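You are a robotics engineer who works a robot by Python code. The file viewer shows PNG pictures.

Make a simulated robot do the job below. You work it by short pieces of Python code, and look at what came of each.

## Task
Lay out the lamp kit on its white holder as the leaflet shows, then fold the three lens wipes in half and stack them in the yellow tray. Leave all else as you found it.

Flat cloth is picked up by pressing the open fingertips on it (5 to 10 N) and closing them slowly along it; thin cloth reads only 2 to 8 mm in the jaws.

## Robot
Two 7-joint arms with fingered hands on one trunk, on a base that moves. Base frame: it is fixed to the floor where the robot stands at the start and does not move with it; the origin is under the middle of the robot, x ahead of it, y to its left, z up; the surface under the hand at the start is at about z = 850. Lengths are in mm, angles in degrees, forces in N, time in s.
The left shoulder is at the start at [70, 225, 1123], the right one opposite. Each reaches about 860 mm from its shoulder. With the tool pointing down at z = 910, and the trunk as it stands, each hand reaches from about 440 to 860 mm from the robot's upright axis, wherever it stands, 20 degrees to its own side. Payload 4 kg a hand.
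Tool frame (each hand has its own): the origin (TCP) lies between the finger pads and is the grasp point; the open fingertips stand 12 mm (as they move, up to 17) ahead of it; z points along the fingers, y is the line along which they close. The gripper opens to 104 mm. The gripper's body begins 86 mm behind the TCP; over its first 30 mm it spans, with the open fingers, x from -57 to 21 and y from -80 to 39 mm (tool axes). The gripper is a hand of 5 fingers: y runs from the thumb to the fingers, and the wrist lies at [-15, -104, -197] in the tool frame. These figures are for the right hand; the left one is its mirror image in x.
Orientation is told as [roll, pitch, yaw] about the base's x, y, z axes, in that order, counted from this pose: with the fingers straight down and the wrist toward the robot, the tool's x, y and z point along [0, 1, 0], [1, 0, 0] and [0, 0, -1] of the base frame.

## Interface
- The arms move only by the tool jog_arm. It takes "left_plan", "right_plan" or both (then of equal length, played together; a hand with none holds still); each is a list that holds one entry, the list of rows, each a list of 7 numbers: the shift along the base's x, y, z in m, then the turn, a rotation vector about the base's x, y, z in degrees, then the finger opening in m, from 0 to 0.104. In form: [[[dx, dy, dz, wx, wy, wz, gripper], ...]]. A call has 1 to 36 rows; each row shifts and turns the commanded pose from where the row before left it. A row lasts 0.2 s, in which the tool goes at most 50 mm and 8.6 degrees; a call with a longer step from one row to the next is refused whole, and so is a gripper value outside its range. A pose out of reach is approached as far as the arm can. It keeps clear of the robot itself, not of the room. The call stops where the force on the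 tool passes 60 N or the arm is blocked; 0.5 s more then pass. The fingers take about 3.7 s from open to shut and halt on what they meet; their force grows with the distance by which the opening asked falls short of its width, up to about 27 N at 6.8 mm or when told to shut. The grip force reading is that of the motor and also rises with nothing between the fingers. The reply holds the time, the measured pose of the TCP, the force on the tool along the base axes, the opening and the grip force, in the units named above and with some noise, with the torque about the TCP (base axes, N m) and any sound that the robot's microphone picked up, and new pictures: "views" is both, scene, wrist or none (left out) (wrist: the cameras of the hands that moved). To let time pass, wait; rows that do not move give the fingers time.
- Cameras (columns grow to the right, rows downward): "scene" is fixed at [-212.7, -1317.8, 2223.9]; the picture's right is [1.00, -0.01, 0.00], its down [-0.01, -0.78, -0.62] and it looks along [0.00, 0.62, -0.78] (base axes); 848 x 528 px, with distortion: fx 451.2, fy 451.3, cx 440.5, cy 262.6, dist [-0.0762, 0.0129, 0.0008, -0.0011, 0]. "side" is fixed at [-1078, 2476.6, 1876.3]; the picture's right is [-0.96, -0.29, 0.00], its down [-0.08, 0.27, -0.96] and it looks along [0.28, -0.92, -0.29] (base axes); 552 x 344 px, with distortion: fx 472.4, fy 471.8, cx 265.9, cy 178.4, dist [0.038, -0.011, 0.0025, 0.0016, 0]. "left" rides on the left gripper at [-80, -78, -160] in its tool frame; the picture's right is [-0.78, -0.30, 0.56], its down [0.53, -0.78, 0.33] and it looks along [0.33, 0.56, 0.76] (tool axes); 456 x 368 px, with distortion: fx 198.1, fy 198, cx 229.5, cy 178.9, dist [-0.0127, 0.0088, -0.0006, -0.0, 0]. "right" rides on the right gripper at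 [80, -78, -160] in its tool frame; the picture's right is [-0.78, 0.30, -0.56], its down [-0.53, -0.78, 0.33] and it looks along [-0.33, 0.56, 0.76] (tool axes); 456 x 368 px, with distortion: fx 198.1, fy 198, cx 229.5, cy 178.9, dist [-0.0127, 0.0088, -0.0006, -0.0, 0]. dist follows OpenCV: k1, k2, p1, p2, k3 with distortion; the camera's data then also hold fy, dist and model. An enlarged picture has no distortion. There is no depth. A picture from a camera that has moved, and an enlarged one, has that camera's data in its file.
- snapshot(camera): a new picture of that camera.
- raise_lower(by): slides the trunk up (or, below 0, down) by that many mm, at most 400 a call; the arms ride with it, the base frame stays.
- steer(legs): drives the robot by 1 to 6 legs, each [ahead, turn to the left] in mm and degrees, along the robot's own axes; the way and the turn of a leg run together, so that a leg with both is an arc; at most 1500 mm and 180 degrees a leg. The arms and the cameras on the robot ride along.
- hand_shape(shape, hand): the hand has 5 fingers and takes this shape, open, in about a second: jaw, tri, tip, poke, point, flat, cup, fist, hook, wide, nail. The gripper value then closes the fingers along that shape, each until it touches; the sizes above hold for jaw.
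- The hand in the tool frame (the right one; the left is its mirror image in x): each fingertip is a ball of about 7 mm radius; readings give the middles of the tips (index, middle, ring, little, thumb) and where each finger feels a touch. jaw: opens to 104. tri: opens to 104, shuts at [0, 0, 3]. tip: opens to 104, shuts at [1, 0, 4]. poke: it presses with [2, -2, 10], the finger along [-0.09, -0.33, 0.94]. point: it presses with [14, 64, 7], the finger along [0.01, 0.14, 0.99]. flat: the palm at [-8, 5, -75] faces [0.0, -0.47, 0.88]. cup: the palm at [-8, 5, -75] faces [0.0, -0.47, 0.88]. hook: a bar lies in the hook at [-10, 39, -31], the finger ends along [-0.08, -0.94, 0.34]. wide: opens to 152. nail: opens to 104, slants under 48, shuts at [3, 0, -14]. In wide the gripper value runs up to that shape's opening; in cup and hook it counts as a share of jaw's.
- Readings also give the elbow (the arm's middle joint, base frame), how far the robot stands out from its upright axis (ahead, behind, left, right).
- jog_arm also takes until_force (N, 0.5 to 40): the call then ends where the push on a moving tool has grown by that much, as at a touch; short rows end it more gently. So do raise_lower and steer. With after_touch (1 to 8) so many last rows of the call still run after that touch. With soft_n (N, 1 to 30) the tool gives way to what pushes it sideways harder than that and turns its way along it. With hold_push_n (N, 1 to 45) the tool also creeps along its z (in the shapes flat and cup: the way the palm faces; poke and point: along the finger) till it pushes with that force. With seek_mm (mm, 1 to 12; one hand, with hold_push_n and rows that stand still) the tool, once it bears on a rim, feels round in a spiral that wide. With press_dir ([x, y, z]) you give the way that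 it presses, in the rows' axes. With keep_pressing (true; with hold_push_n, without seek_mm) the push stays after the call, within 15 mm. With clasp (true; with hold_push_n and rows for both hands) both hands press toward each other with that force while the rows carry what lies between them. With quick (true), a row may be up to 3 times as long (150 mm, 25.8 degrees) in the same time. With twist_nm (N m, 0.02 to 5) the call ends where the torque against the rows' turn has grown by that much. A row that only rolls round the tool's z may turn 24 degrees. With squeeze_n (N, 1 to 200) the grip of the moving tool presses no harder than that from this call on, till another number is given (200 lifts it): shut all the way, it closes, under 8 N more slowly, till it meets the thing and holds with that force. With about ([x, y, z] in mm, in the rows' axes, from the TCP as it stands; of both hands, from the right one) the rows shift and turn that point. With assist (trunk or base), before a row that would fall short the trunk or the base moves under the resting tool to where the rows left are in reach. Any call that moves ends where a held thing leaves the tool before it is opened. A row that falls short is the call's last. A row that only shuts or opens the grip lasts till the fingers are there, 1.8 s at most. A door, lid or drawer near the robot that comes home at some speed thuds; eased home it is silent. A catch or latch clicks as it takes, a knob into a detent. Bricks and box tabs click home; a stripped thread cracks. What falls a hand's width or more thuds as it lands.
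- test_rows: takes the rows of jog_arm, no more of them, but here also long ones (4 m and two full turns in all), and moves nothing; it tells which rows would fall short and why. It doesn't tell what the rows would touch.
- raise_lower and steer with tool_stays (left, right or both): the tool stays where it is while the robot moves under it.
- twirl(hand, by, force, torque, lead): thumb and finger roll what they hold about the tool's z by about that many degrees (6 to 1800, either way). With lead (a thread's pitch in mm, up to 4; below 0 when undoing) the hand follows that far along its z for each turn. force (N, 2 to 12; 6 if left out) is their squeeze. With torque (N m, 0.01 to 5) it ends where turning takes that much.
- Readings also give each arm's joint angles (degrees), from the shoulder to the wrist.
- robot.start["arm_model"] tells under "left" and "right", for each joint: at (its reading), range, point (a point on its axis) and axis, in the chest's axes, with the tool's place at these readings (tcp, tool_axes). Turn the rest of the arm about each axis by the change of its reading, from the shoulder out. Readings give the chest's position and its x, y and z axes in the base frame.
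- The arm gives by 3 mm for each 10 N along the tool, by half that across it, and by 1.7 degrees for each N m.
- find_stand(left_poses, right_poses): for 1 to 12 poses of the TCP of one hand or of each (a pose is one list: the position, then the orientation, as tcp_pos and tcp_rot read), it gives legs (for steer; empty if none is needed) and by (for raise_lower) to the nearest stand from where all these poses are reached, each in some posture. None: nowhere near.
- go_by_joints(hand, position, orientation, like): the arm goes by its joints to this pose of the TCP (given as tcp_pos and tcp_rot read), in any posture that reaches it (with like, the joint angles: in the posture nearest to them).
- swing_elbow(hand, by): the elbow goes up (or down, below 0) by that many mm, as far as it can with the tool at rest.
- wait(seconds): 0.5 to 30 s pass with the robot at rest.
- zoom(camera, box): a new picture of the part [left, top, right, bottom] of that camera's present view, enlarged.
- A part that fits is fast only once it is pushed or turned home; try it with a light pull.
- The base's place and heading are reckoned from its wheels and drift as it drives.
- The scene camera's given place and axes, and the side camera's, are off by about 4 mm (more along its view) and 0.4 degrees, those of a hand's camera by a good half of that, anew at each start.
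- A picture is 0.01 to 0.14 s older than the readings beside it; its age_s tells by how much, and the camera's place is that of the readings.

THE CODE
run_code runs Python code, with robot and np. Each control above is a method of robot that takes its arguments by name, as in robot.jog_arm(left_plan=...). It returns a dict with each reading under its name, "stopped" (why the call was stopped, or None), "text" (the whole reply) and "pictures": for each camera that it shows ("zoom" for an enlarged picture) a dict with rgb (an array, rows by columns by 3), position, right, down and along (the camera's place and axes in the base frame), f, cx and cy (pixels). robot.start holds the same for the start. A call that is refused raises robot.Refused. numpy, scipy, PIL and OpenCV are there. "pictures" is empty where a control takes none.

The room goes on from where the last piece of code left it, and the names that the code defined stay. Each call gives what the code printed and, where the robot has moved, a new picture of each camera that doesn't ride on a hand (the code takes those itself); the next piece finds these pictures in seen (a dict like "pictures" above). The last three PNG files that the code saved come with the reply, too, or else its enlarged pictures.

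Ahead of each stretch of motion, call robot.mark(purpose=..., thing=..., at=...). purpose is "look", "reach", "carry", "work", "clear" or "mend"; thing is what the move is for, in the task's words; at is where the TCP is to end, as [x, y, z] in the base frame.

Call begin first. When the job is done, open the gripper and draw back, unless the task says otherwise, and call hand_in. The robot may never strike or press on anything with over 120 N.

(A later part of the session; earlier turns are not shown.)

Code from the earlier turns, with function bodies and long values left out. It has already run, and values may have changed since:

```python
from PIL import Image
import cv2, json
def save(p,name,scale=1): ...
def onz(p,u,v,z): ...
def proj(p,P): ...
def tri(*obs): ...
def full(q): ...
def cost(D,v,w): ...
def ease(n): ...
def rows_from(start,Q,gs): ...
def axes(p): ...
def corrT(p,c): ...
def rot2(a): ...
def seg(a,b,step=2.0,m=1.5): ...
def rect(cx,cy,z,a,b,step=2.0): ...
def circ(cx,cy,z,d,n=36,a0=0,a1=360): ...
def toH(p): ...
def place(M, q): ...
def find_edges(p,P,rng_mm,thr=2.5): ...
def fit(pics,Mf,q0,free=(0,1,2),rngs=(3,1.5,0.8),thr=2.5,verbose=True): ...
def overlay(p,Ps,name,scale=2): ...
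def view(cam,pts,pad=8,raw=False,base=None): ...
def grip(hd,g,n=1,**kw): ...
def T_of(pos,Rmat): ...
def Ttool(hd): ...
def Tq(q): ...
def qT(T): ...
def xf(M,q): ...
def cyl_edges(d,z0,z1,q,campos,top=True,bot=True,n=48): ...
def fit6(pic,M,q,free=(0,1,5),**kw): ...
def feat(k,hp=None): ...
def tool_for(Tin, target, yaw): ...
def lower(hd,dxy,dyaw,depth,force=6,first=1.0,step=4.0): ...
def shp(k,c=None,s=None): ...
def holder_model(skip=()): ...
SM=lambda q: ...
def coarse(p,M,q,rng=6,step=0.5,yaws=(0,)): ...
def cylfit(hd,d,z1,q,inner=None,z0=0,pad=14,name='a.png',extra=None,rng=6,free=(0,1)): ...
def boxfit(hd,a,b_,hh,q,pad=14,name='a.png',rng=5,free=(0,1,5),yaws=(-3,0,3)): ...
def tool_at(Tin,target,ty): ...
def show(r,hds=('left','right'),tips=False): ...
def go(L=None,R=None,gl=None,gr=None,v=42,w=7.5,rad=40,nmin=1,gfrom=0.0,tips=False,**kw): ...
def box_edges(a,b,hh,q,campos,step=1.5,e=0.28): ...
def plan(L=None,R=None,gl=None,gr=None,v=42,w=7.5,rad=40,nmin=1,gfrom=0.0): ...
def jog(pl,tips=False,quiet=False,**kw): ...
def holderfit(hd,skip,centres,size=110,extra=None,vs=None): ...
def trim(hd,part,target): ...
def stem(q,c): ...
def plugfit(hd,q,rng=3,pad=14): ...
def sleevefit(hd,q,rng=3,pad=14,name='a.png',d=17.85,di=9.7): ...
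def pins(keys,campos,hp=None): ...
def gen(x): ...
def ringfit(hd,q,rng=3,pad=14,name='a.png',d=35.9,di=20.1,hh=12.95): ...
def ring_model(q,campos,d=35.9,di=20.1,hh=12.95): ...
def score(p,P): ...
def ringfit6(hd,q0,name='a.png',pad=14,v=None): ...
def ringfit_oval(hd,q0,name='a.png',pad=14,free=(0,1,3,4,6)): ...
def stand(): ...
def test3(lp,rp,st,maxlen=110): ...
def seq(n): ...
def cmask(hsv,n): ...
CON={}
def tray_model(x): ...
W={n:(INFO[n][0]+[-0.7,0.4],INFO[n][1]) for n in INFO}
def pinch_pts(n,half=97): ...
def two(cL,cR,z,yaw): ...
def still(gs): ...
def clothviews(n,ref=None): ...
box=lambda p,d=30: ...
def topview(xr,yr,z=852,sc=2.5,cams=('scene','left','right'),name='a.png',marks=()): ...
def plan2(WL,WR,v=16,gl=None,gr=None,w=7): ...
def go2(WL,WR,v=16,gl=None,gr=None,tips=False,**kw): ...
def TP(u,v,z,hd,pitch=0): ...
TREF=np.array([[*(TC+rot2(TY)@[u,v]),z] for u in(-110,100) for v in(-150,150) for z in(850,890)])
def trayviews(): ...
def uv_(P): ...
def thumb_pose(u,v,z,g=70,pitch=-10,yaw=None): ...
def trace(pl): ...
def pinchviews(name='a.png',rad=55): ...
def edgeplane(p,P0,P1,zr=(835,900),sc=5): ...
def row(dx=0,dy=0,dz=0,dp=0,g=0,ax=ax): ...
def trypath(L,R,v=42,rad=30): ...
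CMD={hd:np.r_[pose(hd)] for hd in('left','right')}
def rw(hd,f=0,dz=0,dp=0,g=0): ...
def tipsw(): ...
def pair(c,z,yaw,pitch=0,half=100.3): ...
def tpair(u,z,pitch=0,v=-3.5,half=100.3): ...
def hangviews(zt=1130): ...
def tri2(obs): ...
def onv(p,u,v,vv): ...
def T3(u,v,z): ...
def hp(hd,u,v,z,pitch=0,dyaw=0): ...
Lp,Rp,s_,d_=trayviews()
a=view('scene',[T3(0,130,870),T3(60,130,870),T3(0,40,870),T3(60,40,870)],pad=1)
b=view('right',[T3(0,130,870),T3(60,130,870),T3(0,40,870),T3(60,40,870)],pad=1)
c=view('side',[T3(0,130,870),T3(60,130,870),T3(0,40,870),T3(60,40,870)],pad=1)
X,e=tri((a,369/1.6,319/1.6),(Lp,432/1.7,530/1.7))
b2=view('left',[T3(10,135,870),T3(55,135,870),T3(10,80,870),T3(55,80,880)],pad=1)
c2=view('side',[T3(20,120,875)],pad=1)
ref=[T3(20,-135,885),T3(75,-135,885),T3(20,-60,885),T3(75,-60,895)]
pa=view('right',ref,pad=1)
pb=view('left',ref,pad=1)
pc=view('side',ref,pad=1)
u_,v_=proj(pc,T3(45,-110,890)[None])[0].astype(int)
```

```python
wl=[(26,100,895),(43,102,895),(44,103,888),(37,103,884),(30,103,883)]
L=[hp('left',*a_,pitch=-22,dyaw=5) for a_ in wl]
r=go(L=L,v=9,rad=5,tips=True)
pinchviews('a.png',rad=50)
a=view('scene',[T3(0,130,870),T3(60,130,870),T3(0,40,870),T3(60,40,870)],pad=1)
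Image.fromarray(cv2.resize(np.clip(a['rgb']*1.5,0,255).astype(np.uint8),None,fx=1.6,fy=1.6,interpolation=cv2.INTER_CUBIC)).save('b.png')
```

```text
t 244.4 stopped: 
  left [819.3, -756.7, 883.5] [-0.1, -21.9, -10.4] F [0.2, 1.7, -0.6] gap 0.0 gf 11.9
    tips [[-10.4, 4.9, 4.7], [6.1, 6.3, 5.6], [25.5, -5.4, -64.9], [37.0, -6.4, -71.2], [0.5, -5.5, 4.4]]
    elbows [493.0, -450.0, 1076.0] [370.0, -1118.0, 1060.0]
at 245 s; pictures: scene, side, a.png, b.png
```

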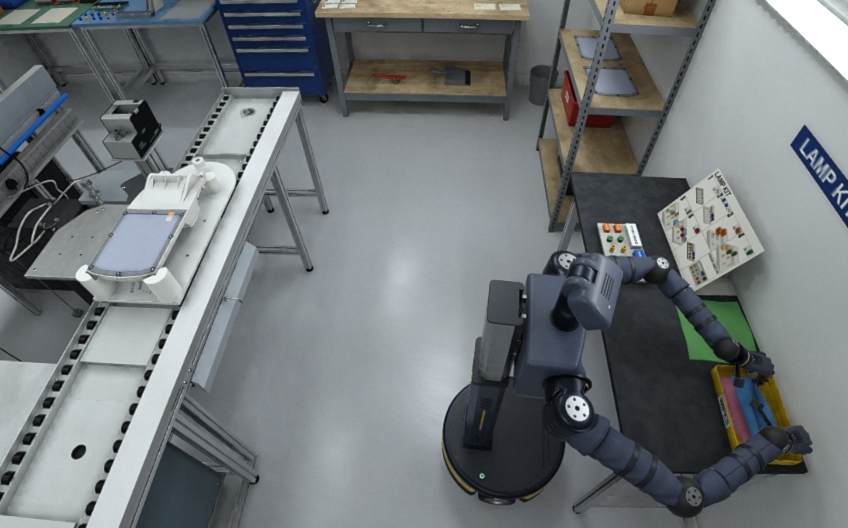

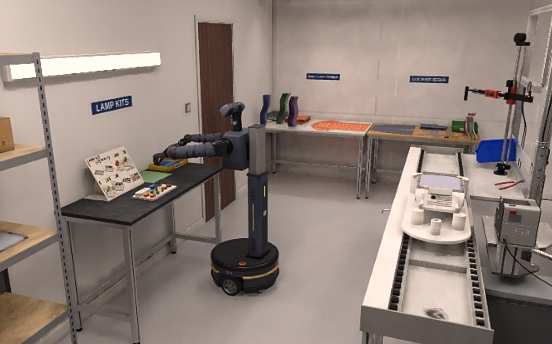

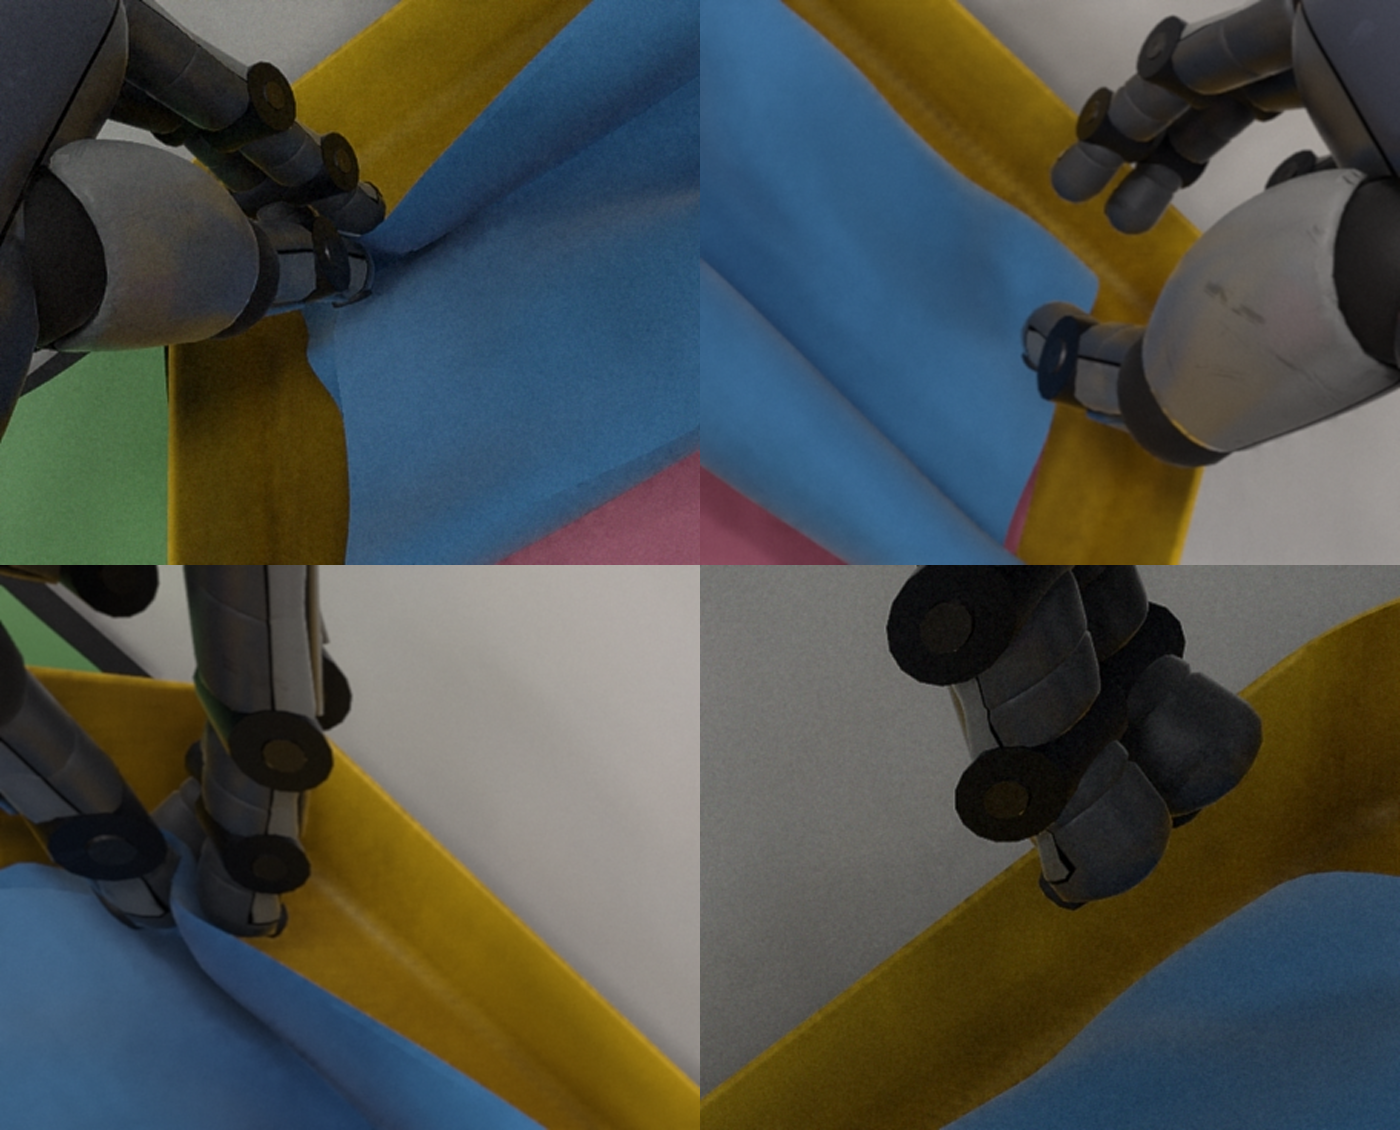

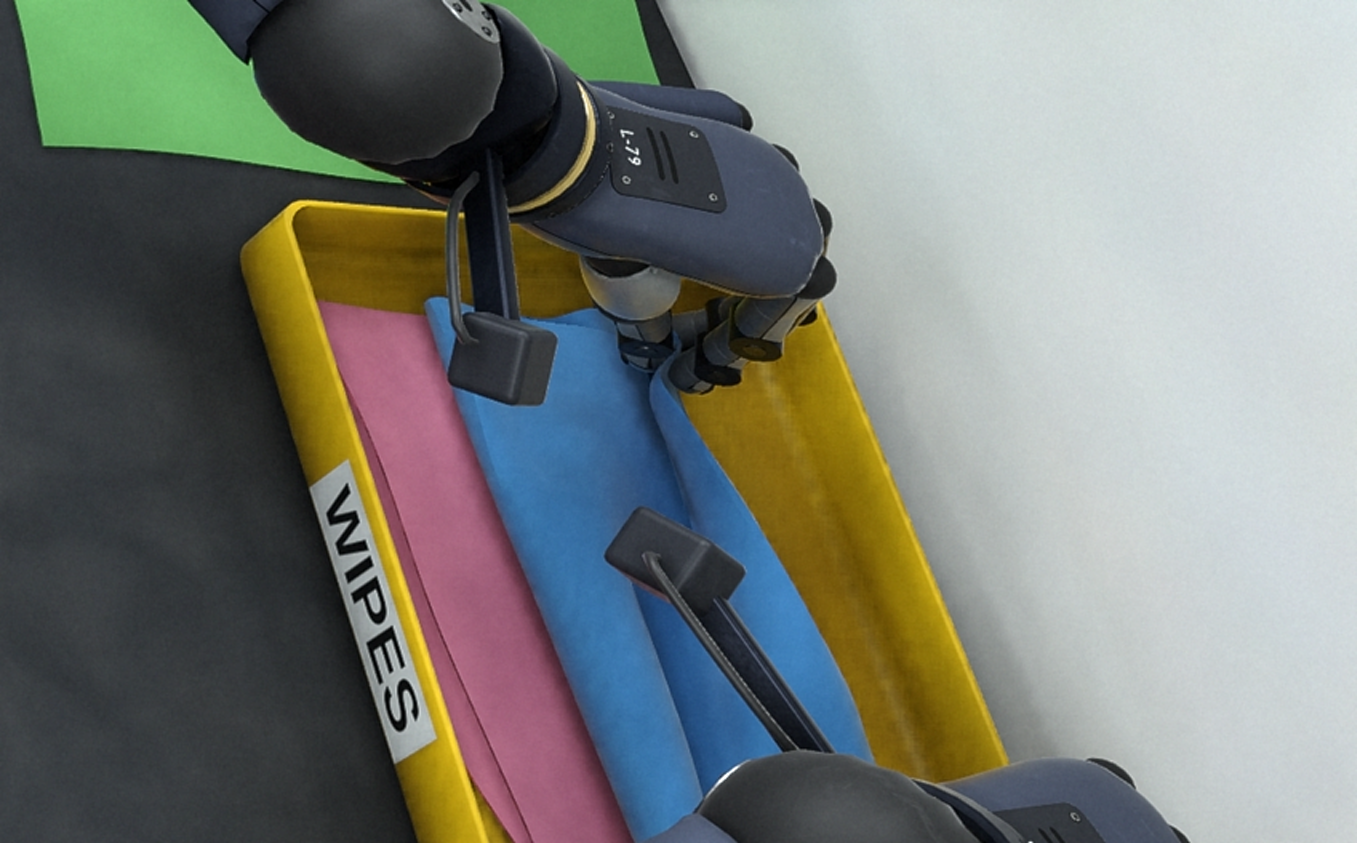

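```python
Lp,Rp,s_,d_=trayviews()
o=topview((680,890),(-1020,-690),z=872,sc=2.2,name='b.png',cams=('left','right'))
```

```text
at 245 s; pictures: a.png, c.png, b.png
```

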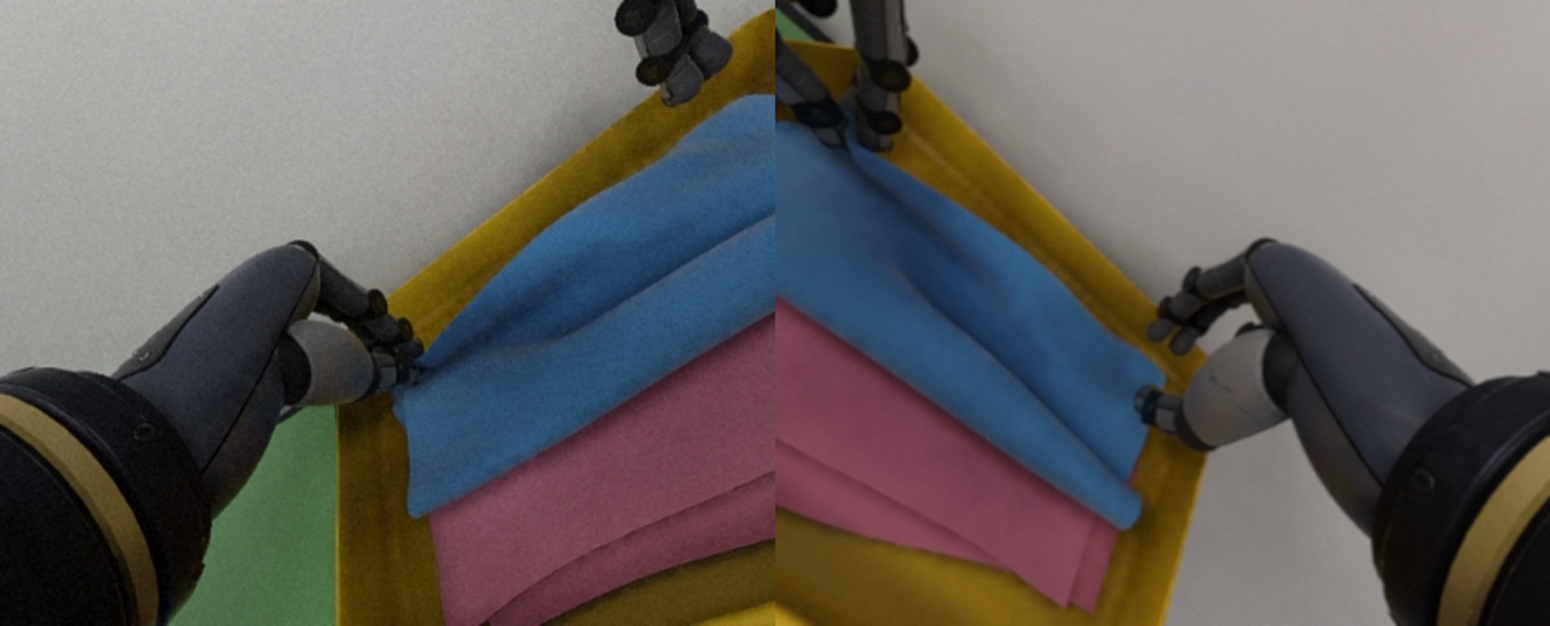

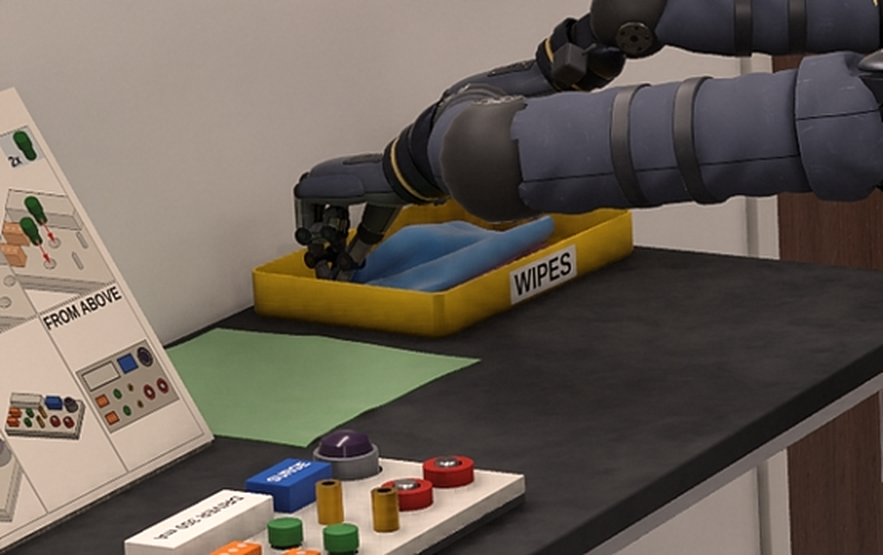

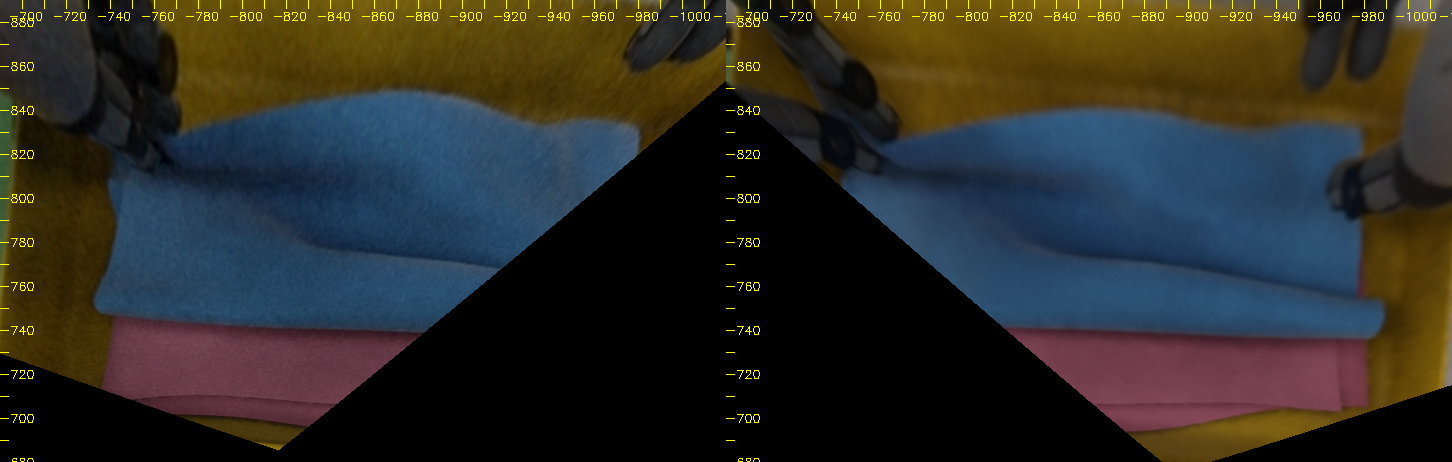

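```python
r=jog({'left_plan':[[row(-2,0,0,0,12),row(-2,0,0,0,24),row(g=24)]]},tips=True)
Lp,Rp,s_,d_=trayviews()
a=view('scene',[T3(0,130,870),T3(60,130,870),T3(0,40,870),T3(60,40,870)],pad=1)
Image.fromarray(cv2.resize(np.clip(a['rgb']*1.5,0,255).astype(np.uint8),None,fx=1.6,fy=1.6,interpolation=cv2.INTER_CUBIC)).save('b.png')
```

```text
t 245.6 stopped: 
  left [815.1, -756.8, 882.9] [0.0, -21.9, -10.4] F [0.8, 1.8, -0.2] gap 23.6 gf 0.1
    tips [[-7.8, 20.0, 4.0], [8.5, 20.7, 4.2], [24.4, -6.9, -54.8], [37.0, -8.7, -62.2], [-0.7, -20.5, 3.1]]
at 246 s; pictures: scene, side, a.png, c.png, b.png
```

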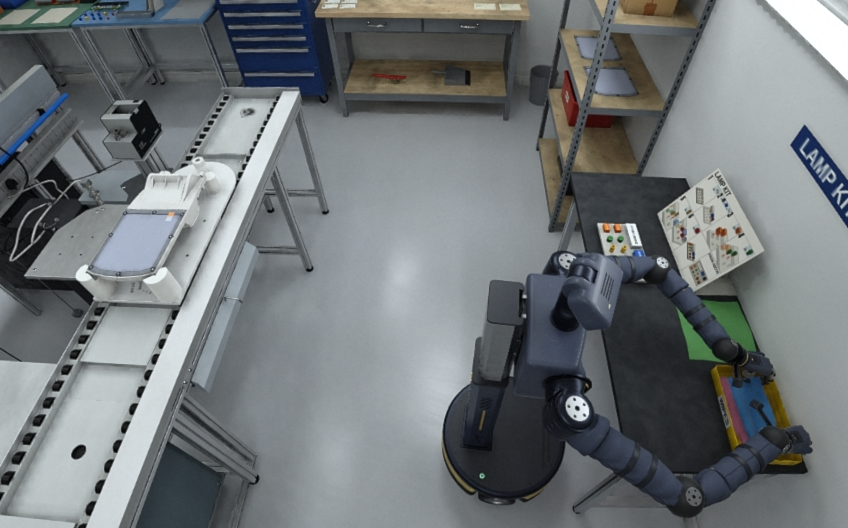

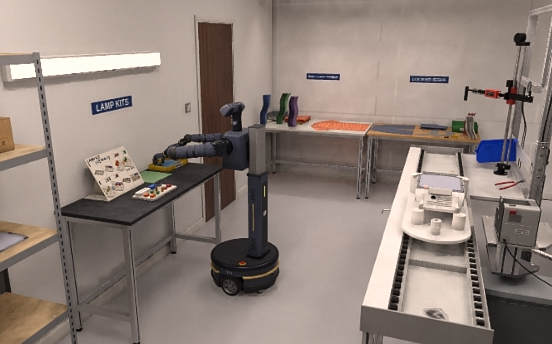

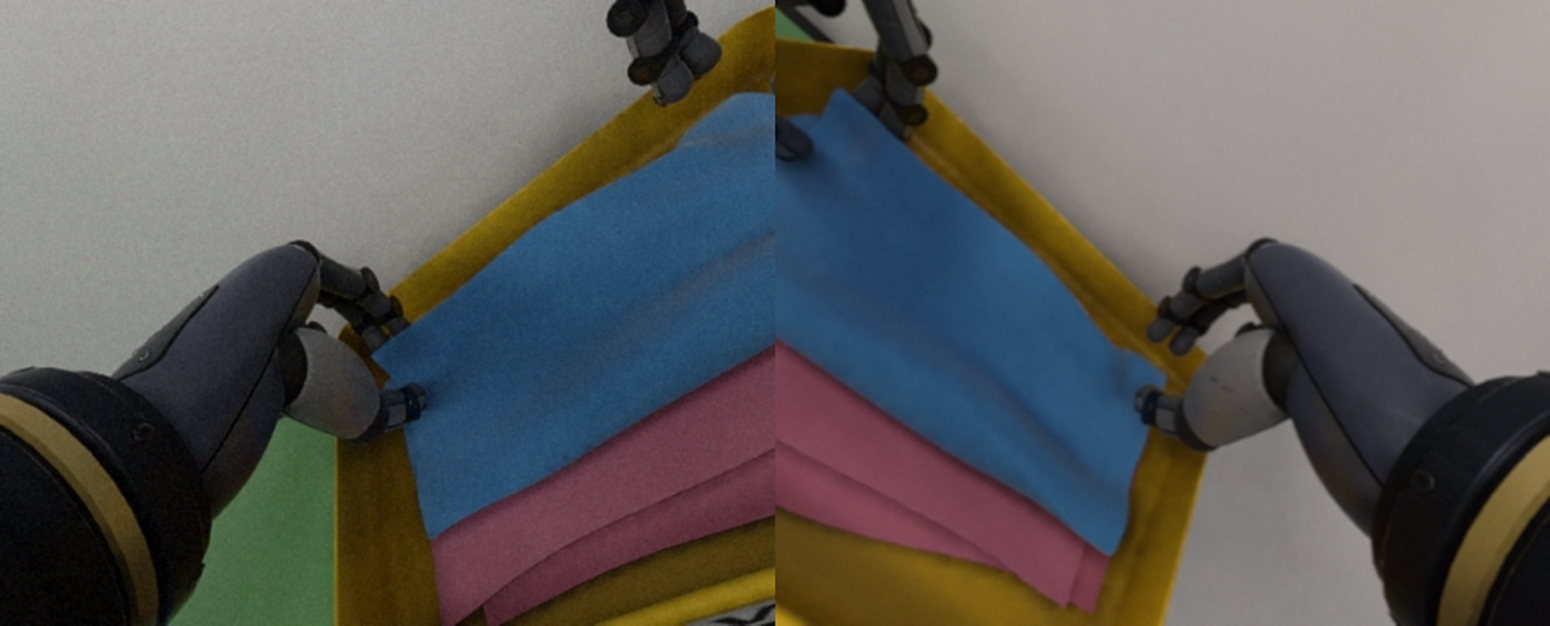

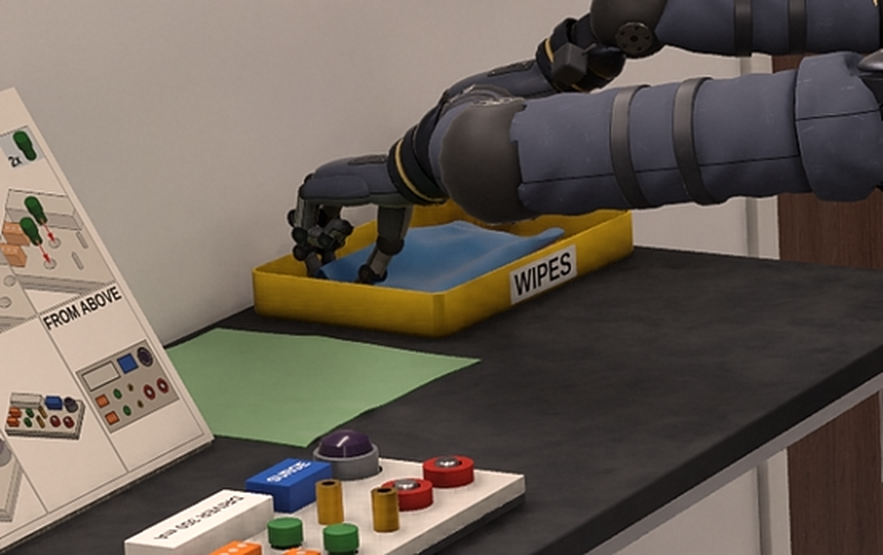

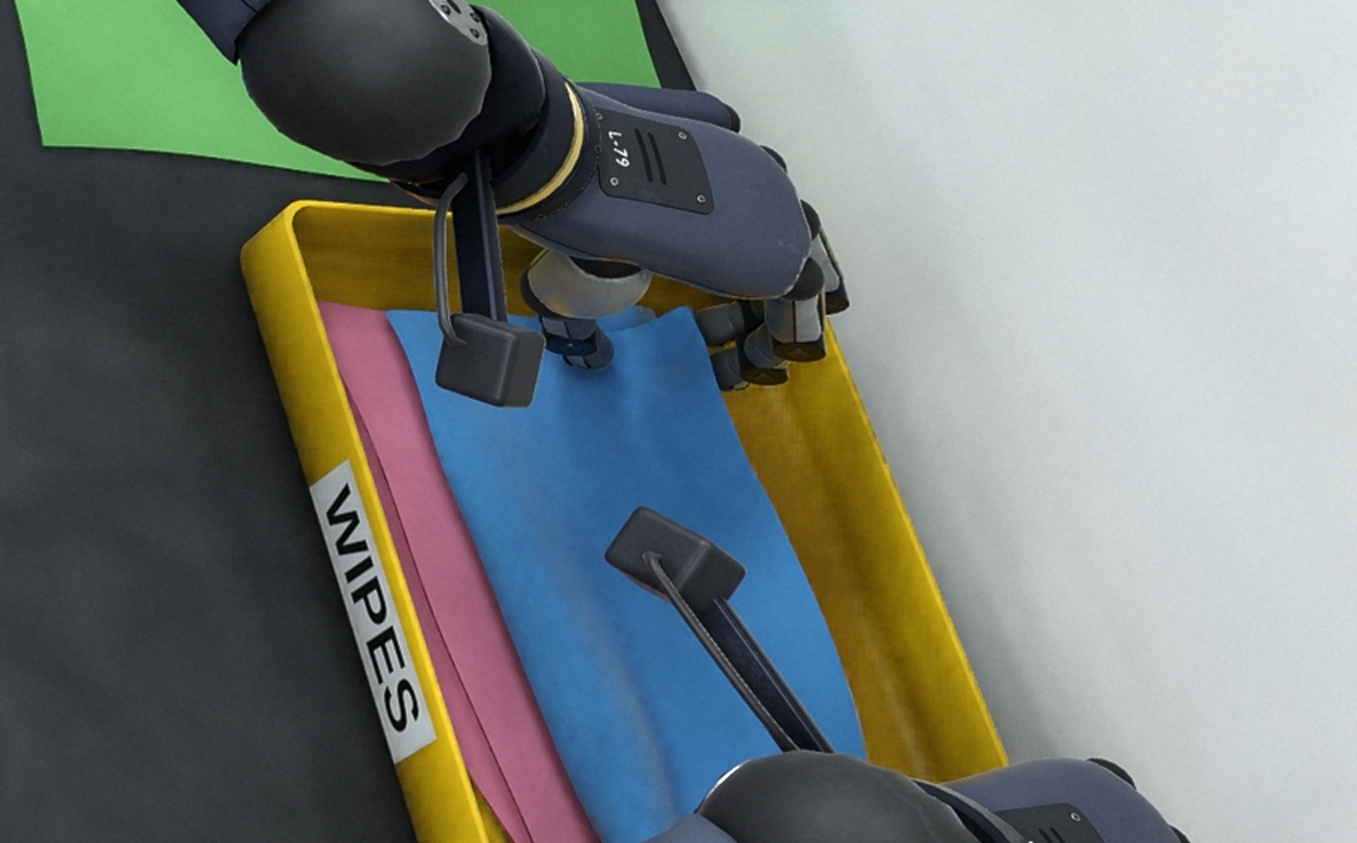

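```python
G=np.array(CON['green']); cg,yg=W['green']; loc=(G[:,:2]-cg)@rot2(yg)
print(cg,yg,loc.min(0),loc.max(0))
for v_ in(-100,-90,80,90,100):
    m=np.abs(loc[:,1]-v_)<4; print(v_,np.round([loc[m&(loc[:,0]<0),0].mean(),loc[m&(loc[:,0]>0),0].mean()],1))
for u_ in(-120,-100,-70,-30,0,30):
    m=np.abs(loc[:,0]-u_)<4; print('u',u_,np.round([loc[m&(loc[:,1]<-100),1].min(),loc[m&(loc[:,1]>100),1].max()],1))
ref=[[735,-396,850],[880,-400,1114],[900,-400,850],[640,-690,850]]
s_=view('scene',ref,pad=4); overlay(s_,[G],'a.png',1.5); d_=view('side',ref,pad=4); save(d_,'b.png',2)
```

```text
[ 776.85 -548.11] -4.396289721350947 [-130.78 -129.45] [130.98 127.37]
-100 [-126.5  123.5]
-90 [-125.4  123.4]
80 [-123.9  123.5]
90 [-124.7  123.1]
100 [-126.   122.8]
u -120 [-122.6  127.2]
u -100 [-122.1  126. ]
u -70 [-122.9  125.9]
u -30 [-126.8  126.1]
u 0 [-129.3  125.1]
u 30 [-128.7  122.8]
at 246 s; pictures: a.png, b.png
```

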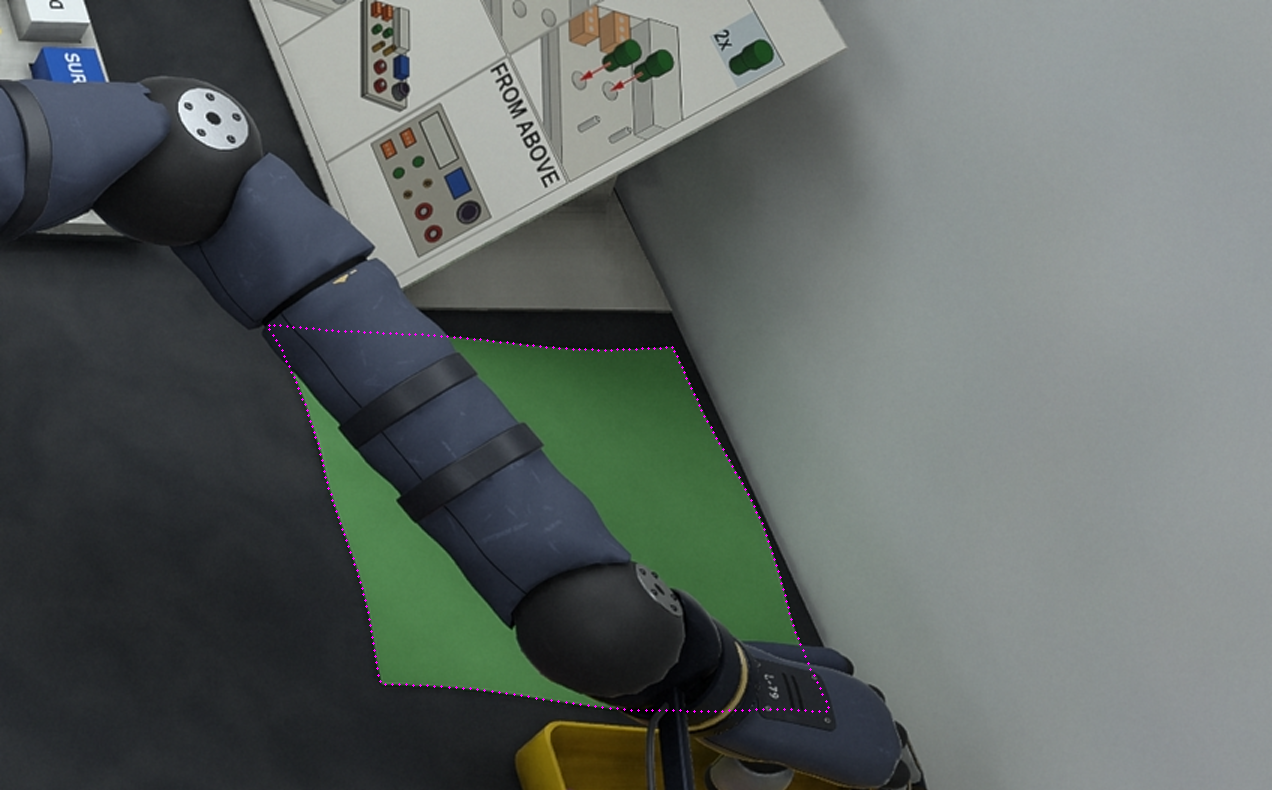

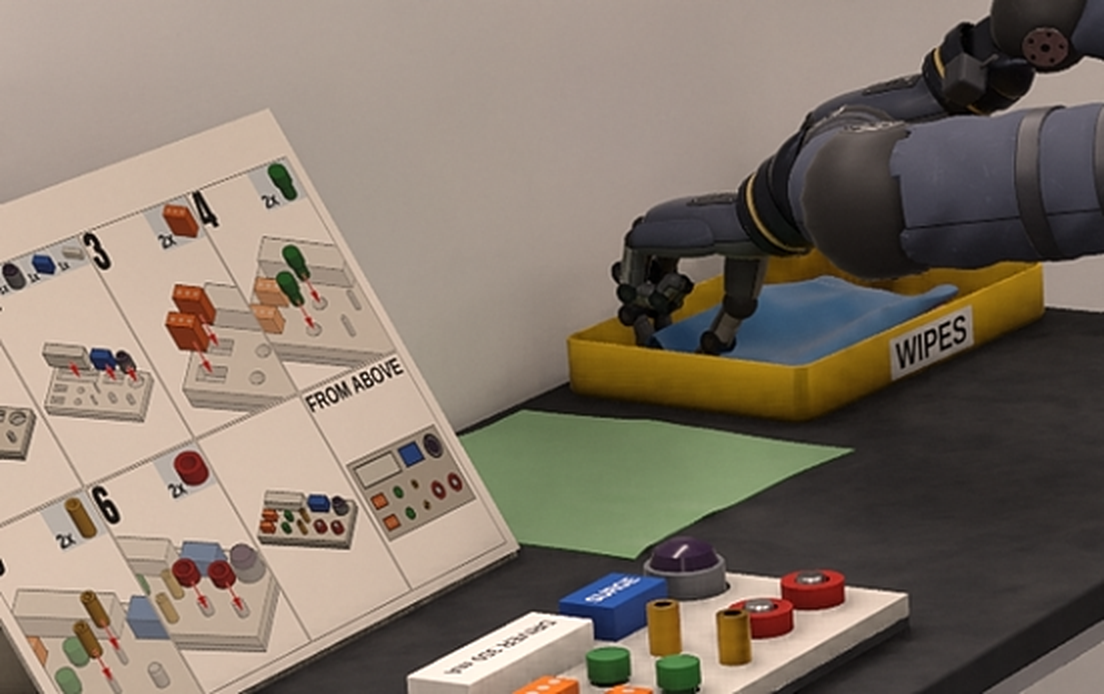

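```python
def gp(hd,u,v,z,pitch): return [*(cg+rot2(yg)@[u,v]),z,0,pitch,yg+(-10 if hd=='left' else 10)]
gL,gR=gp('left',-106.5,101,869,-4),gp('right',-106.5,-97,869,-4)
up=lambda P,z:[P[0],P[1],z,*P[3:]]
WL=[hp('left',40,103,888,-22,5),hp('left',42,104,912,-21,5),hp('left',25,125,940,-16,3),[gL[0]+32,gL[1]-75,935,0,-6,-14],up(gL,898),gL]
WR=[hp('right',40,-99,908,-16,5),hp('right',38,-97,928,-15,5),hp('right',20,-76,948,-12,3),[gR[0]+32,gR[1]-76,937,0,-6,6],up(gR,898),gR]
pl=plan2(WL,WR,[12,22,32,40,36,24],None,None)
for k in pl:
    for i,rw_ in enumerate(pl[k][0]): rw_[6]=0.024 if i<5 else 0.034
trace(pl); t=robot.test_rows(**pl)['text']; print(t[:200]); assert 'fall short' not in t
robot.mark(purpose='reach',thing='green lens wipe',at=[float(gL[0]),float(gL[1]),863])
r=jog(pl,tips=True); tipsw()
pinchviews('a.png',rad=45)
s2=view('scene',TREF,pad=4); save(s2,'b.png',1.5)
d2=view('side',TREF,pad=4); save(d2,'c.png',2)
```

```text
[[ 820. -758.  884.   24.  808. -959.  901.   24.  202.]
 [ 828. -758.  887.   24.  809. -959.  906.   24.  202.]
 [ 831. -758.  902.   24.  808. -958.  921.   24.  202.]
 [ 826. -750.  928.   24.  801. -949.  940.   24.  201.]
 [ 812. -727.  940.   24.  787. -927.  948.   24.  201.]
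 [ 797. -699.  940.   34.  772. -898.  948.   34.  201.]
 [ 780. -665.  939.   34.  757. -864.  947.   34.  201.]
 [ 762. -628.  939.   34.  741. -827.  945.   34.  200.]
 [ 744. -589.  938.   34.  726. -788.  943.   34.  200.]
 [ 727. -552.  937.   34.  711. -750.  940.   34.  199.]
 [ 712. -518.  935.   34.  697. -716.  937.   34.  199.]
 [ 697. -483.  928.   34.  682. -681.  929.   34.  199.]
 [ 683. -450.  912.   34.  668. -647.  913.   34.  198.]
 [ 678. -439.  894.   34.  663. -637.  894.   34.  198.]
 [ 678. -439.  878.   34.  663. -637.  878.   34.  198.]
 [ 678. -439.  869.   34.  663. -637.  869.   34.  198.]]
every row is in reach
left fingertips at the last pose, as now bent (base frame): [[696.0, -452.0, 866.0], [700.0, -436.0, 866.0], [674.0, -412.0, 923.0], [675.0, -400.0, 930.0], [658.0, -434.0, 864.0
t 249.4 stopped: 
  left [678.4, -439.1, 868.0] [-0.2, -3.9, -14.1] F [-0.5, 1.8, -0.1] gap 32.3 gf 0.1
    tips [[-8.9, 24.0, 3.7], [8.8, 24.6, 3.8], [24.4, -6.9, -54.8], [37.0, -8.7, -62.2], [-0.3, -24.8, 2.6]]
  right [663.4, -636.3, 869.2] [0.0, -4.0, 5.8] F [0.2, 0.6, 1.4] gap 34.6 gf 0.1
    tips [[9.1, 23.6, 3.6], [-9.3, 23.7, 3.9], [-24.0, -7.7, -56.3], [-36.7, -8.2, -62.3], [0.5, -25.2, 3.3]]
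left [[699.7, -453.6, 866.0], [704.6, -436.6, 865.9], [654.5, -433.4, 863.7]]
right [[686.2, -624.8, 867.3], [688.1, -643.1, 867.0], [638.6, -638.3, 864.2]]
at 249 s; pictures: scene, side, a.png, b.png, c.png
```

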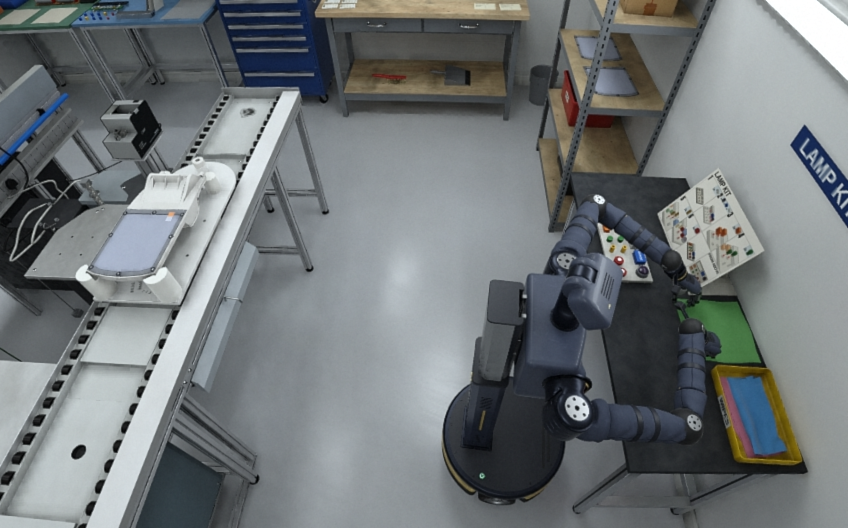

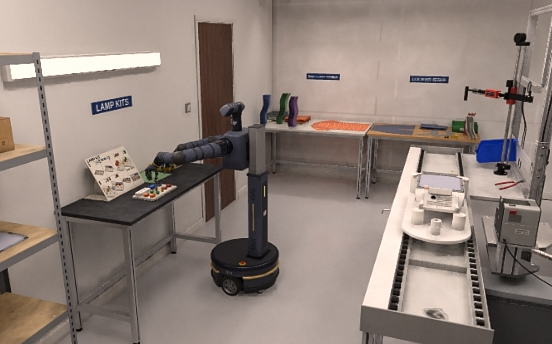

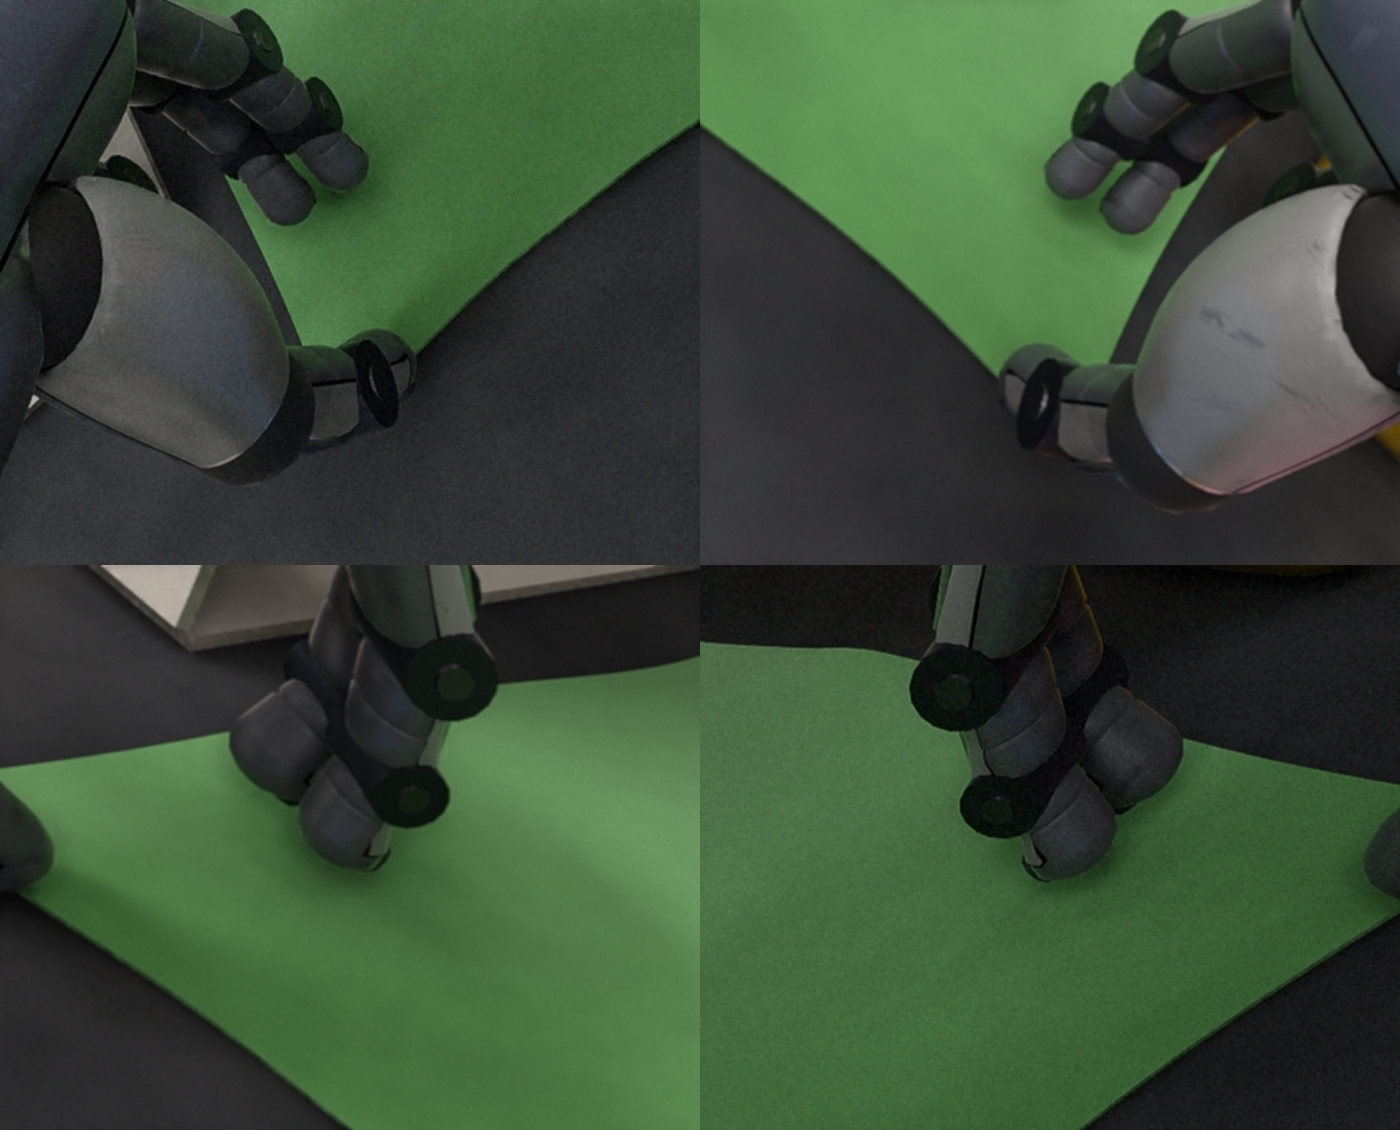

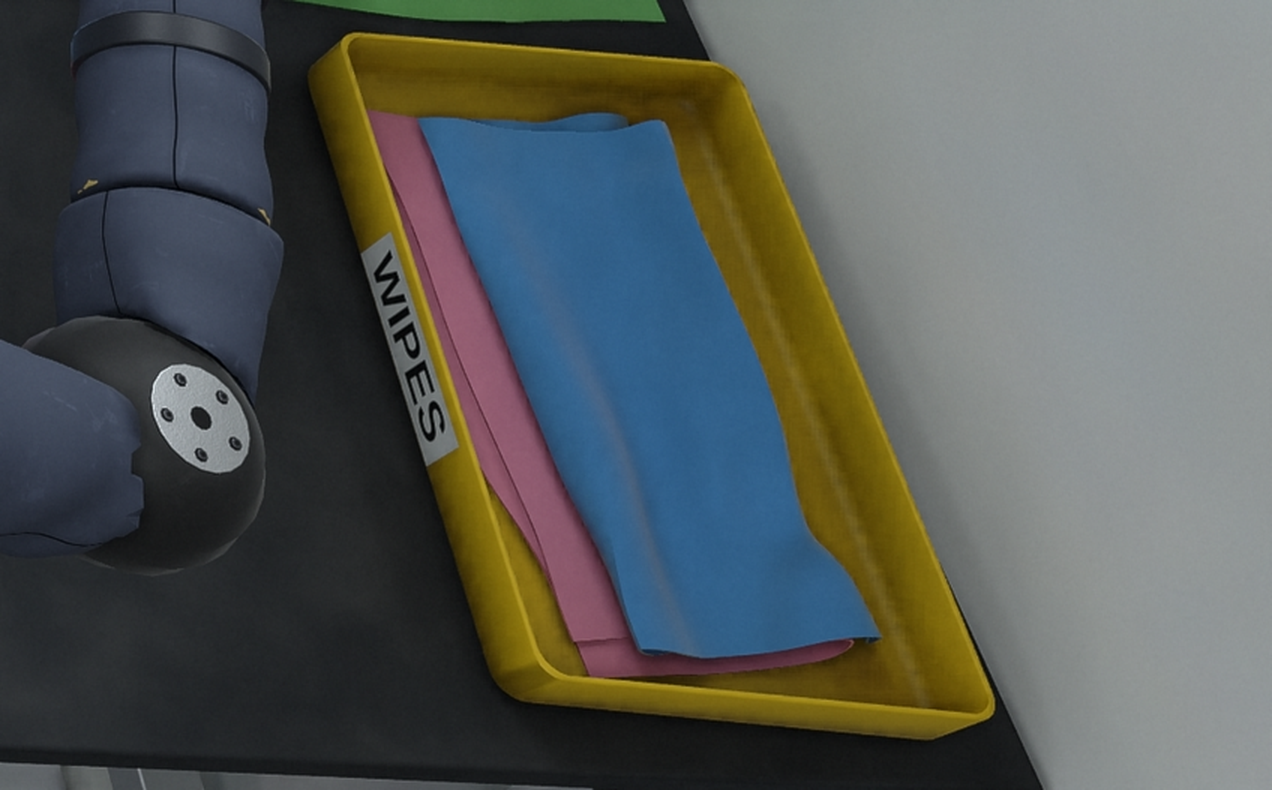

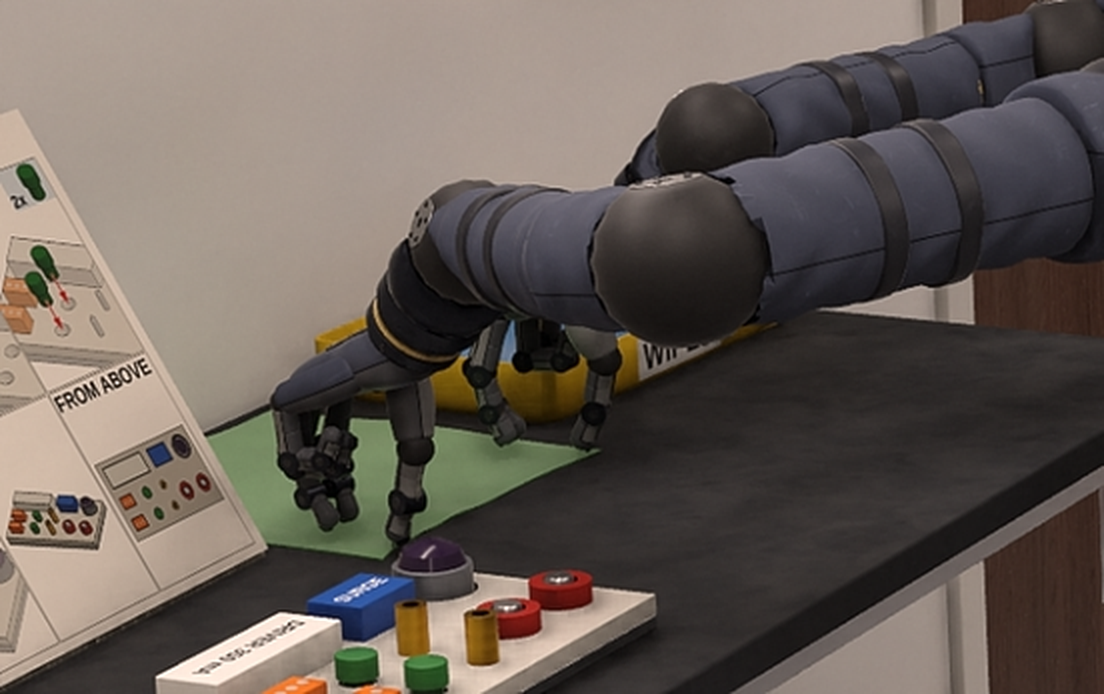

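```python
fL=rot2(yg-10)@[1,0]; fR=rot2(yg+10)@[1,0]; aL=rot2(yg-10)@[0,1]; aR=rot2(yg+10)@[0,1]
print(CMD)
robot.mark(purpose='work',thing='green lens wipe',at=[691,-442,861])
pl={}
for hd,zc in(('left',860.4),('right',860.4)):
    dz=zc-CMD[hd][2]
    rows=[rw(hd,0,dz*.45,0,34),rw(hd,0,dz*.35,0,34),rw(hd,0,dz*.2,0,34),rw(hd,g=34)]
    rows+=[rw(hd,2.6,-0.25,-0.6,g_) for g_ in(29,24,19,14)]+[rw(hd,2.2,0,0,14),rw(hd,g=14)]
    pl[hd+'_plan']=[rows]
r=jog(pl,tips=True,squeeze_n=10)
tipsw(); pinchviews(rad=45)
o=topview((600,920),(-700,-390),z=852,sc=1.6,name='b.png',marks=[CON['green']])
z=view('side',[[640,-410,850],[740,-420,850],[680,-640,880]],pad=1); save(z,'c.png',2.2)
```

```text
{'left': array([ 678.4 , -439.2 ,  868.7 ,   -0.06,   -3.97,  -14.31]), 'right': array([ 663.28, -636.55,  869.06,    0.  ,   -4.  ,    5.66])}
t 251.8 stopped: 
  left [690.3, -442.3, 860.2] [-0.2, -6.3, -14.2] F [-0.3, 2.6, 0.3] gap 15.1 gf 7.6
    tips [[-7.8, 10.9, 2.5], [9.6, 10.6, 1.4], [25.7, -5.3, -65.0], [36.7, -5.5, -69.3], [-1.2, -4.4, 0.1]]
  right [676.0, -635.2, 859.8] [-0.2, -6.2, 5.9] F [0.1, 0.6, 1.2] gap 13.1 gf 6.8
    tips [[8.0, 10.3, 2.3], [-9.1, 8.1, 0.4], [-25.5, -4.7, -64.5], [-36.2, -6.3, -69.6], [0.6, -2.9, -0.3]]
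left [[699.2, -452.6, 858.9], [703.0, -435.6, 859.9], [685.8, -442.4, 859.6]]
right [[685.6, -626.2, 858.6], [685.0, -643.4, 860.3], [673.0, -634.9, 859.8]]
at 252 s; pictures: scene, side, a.png, b.png, c.png
```

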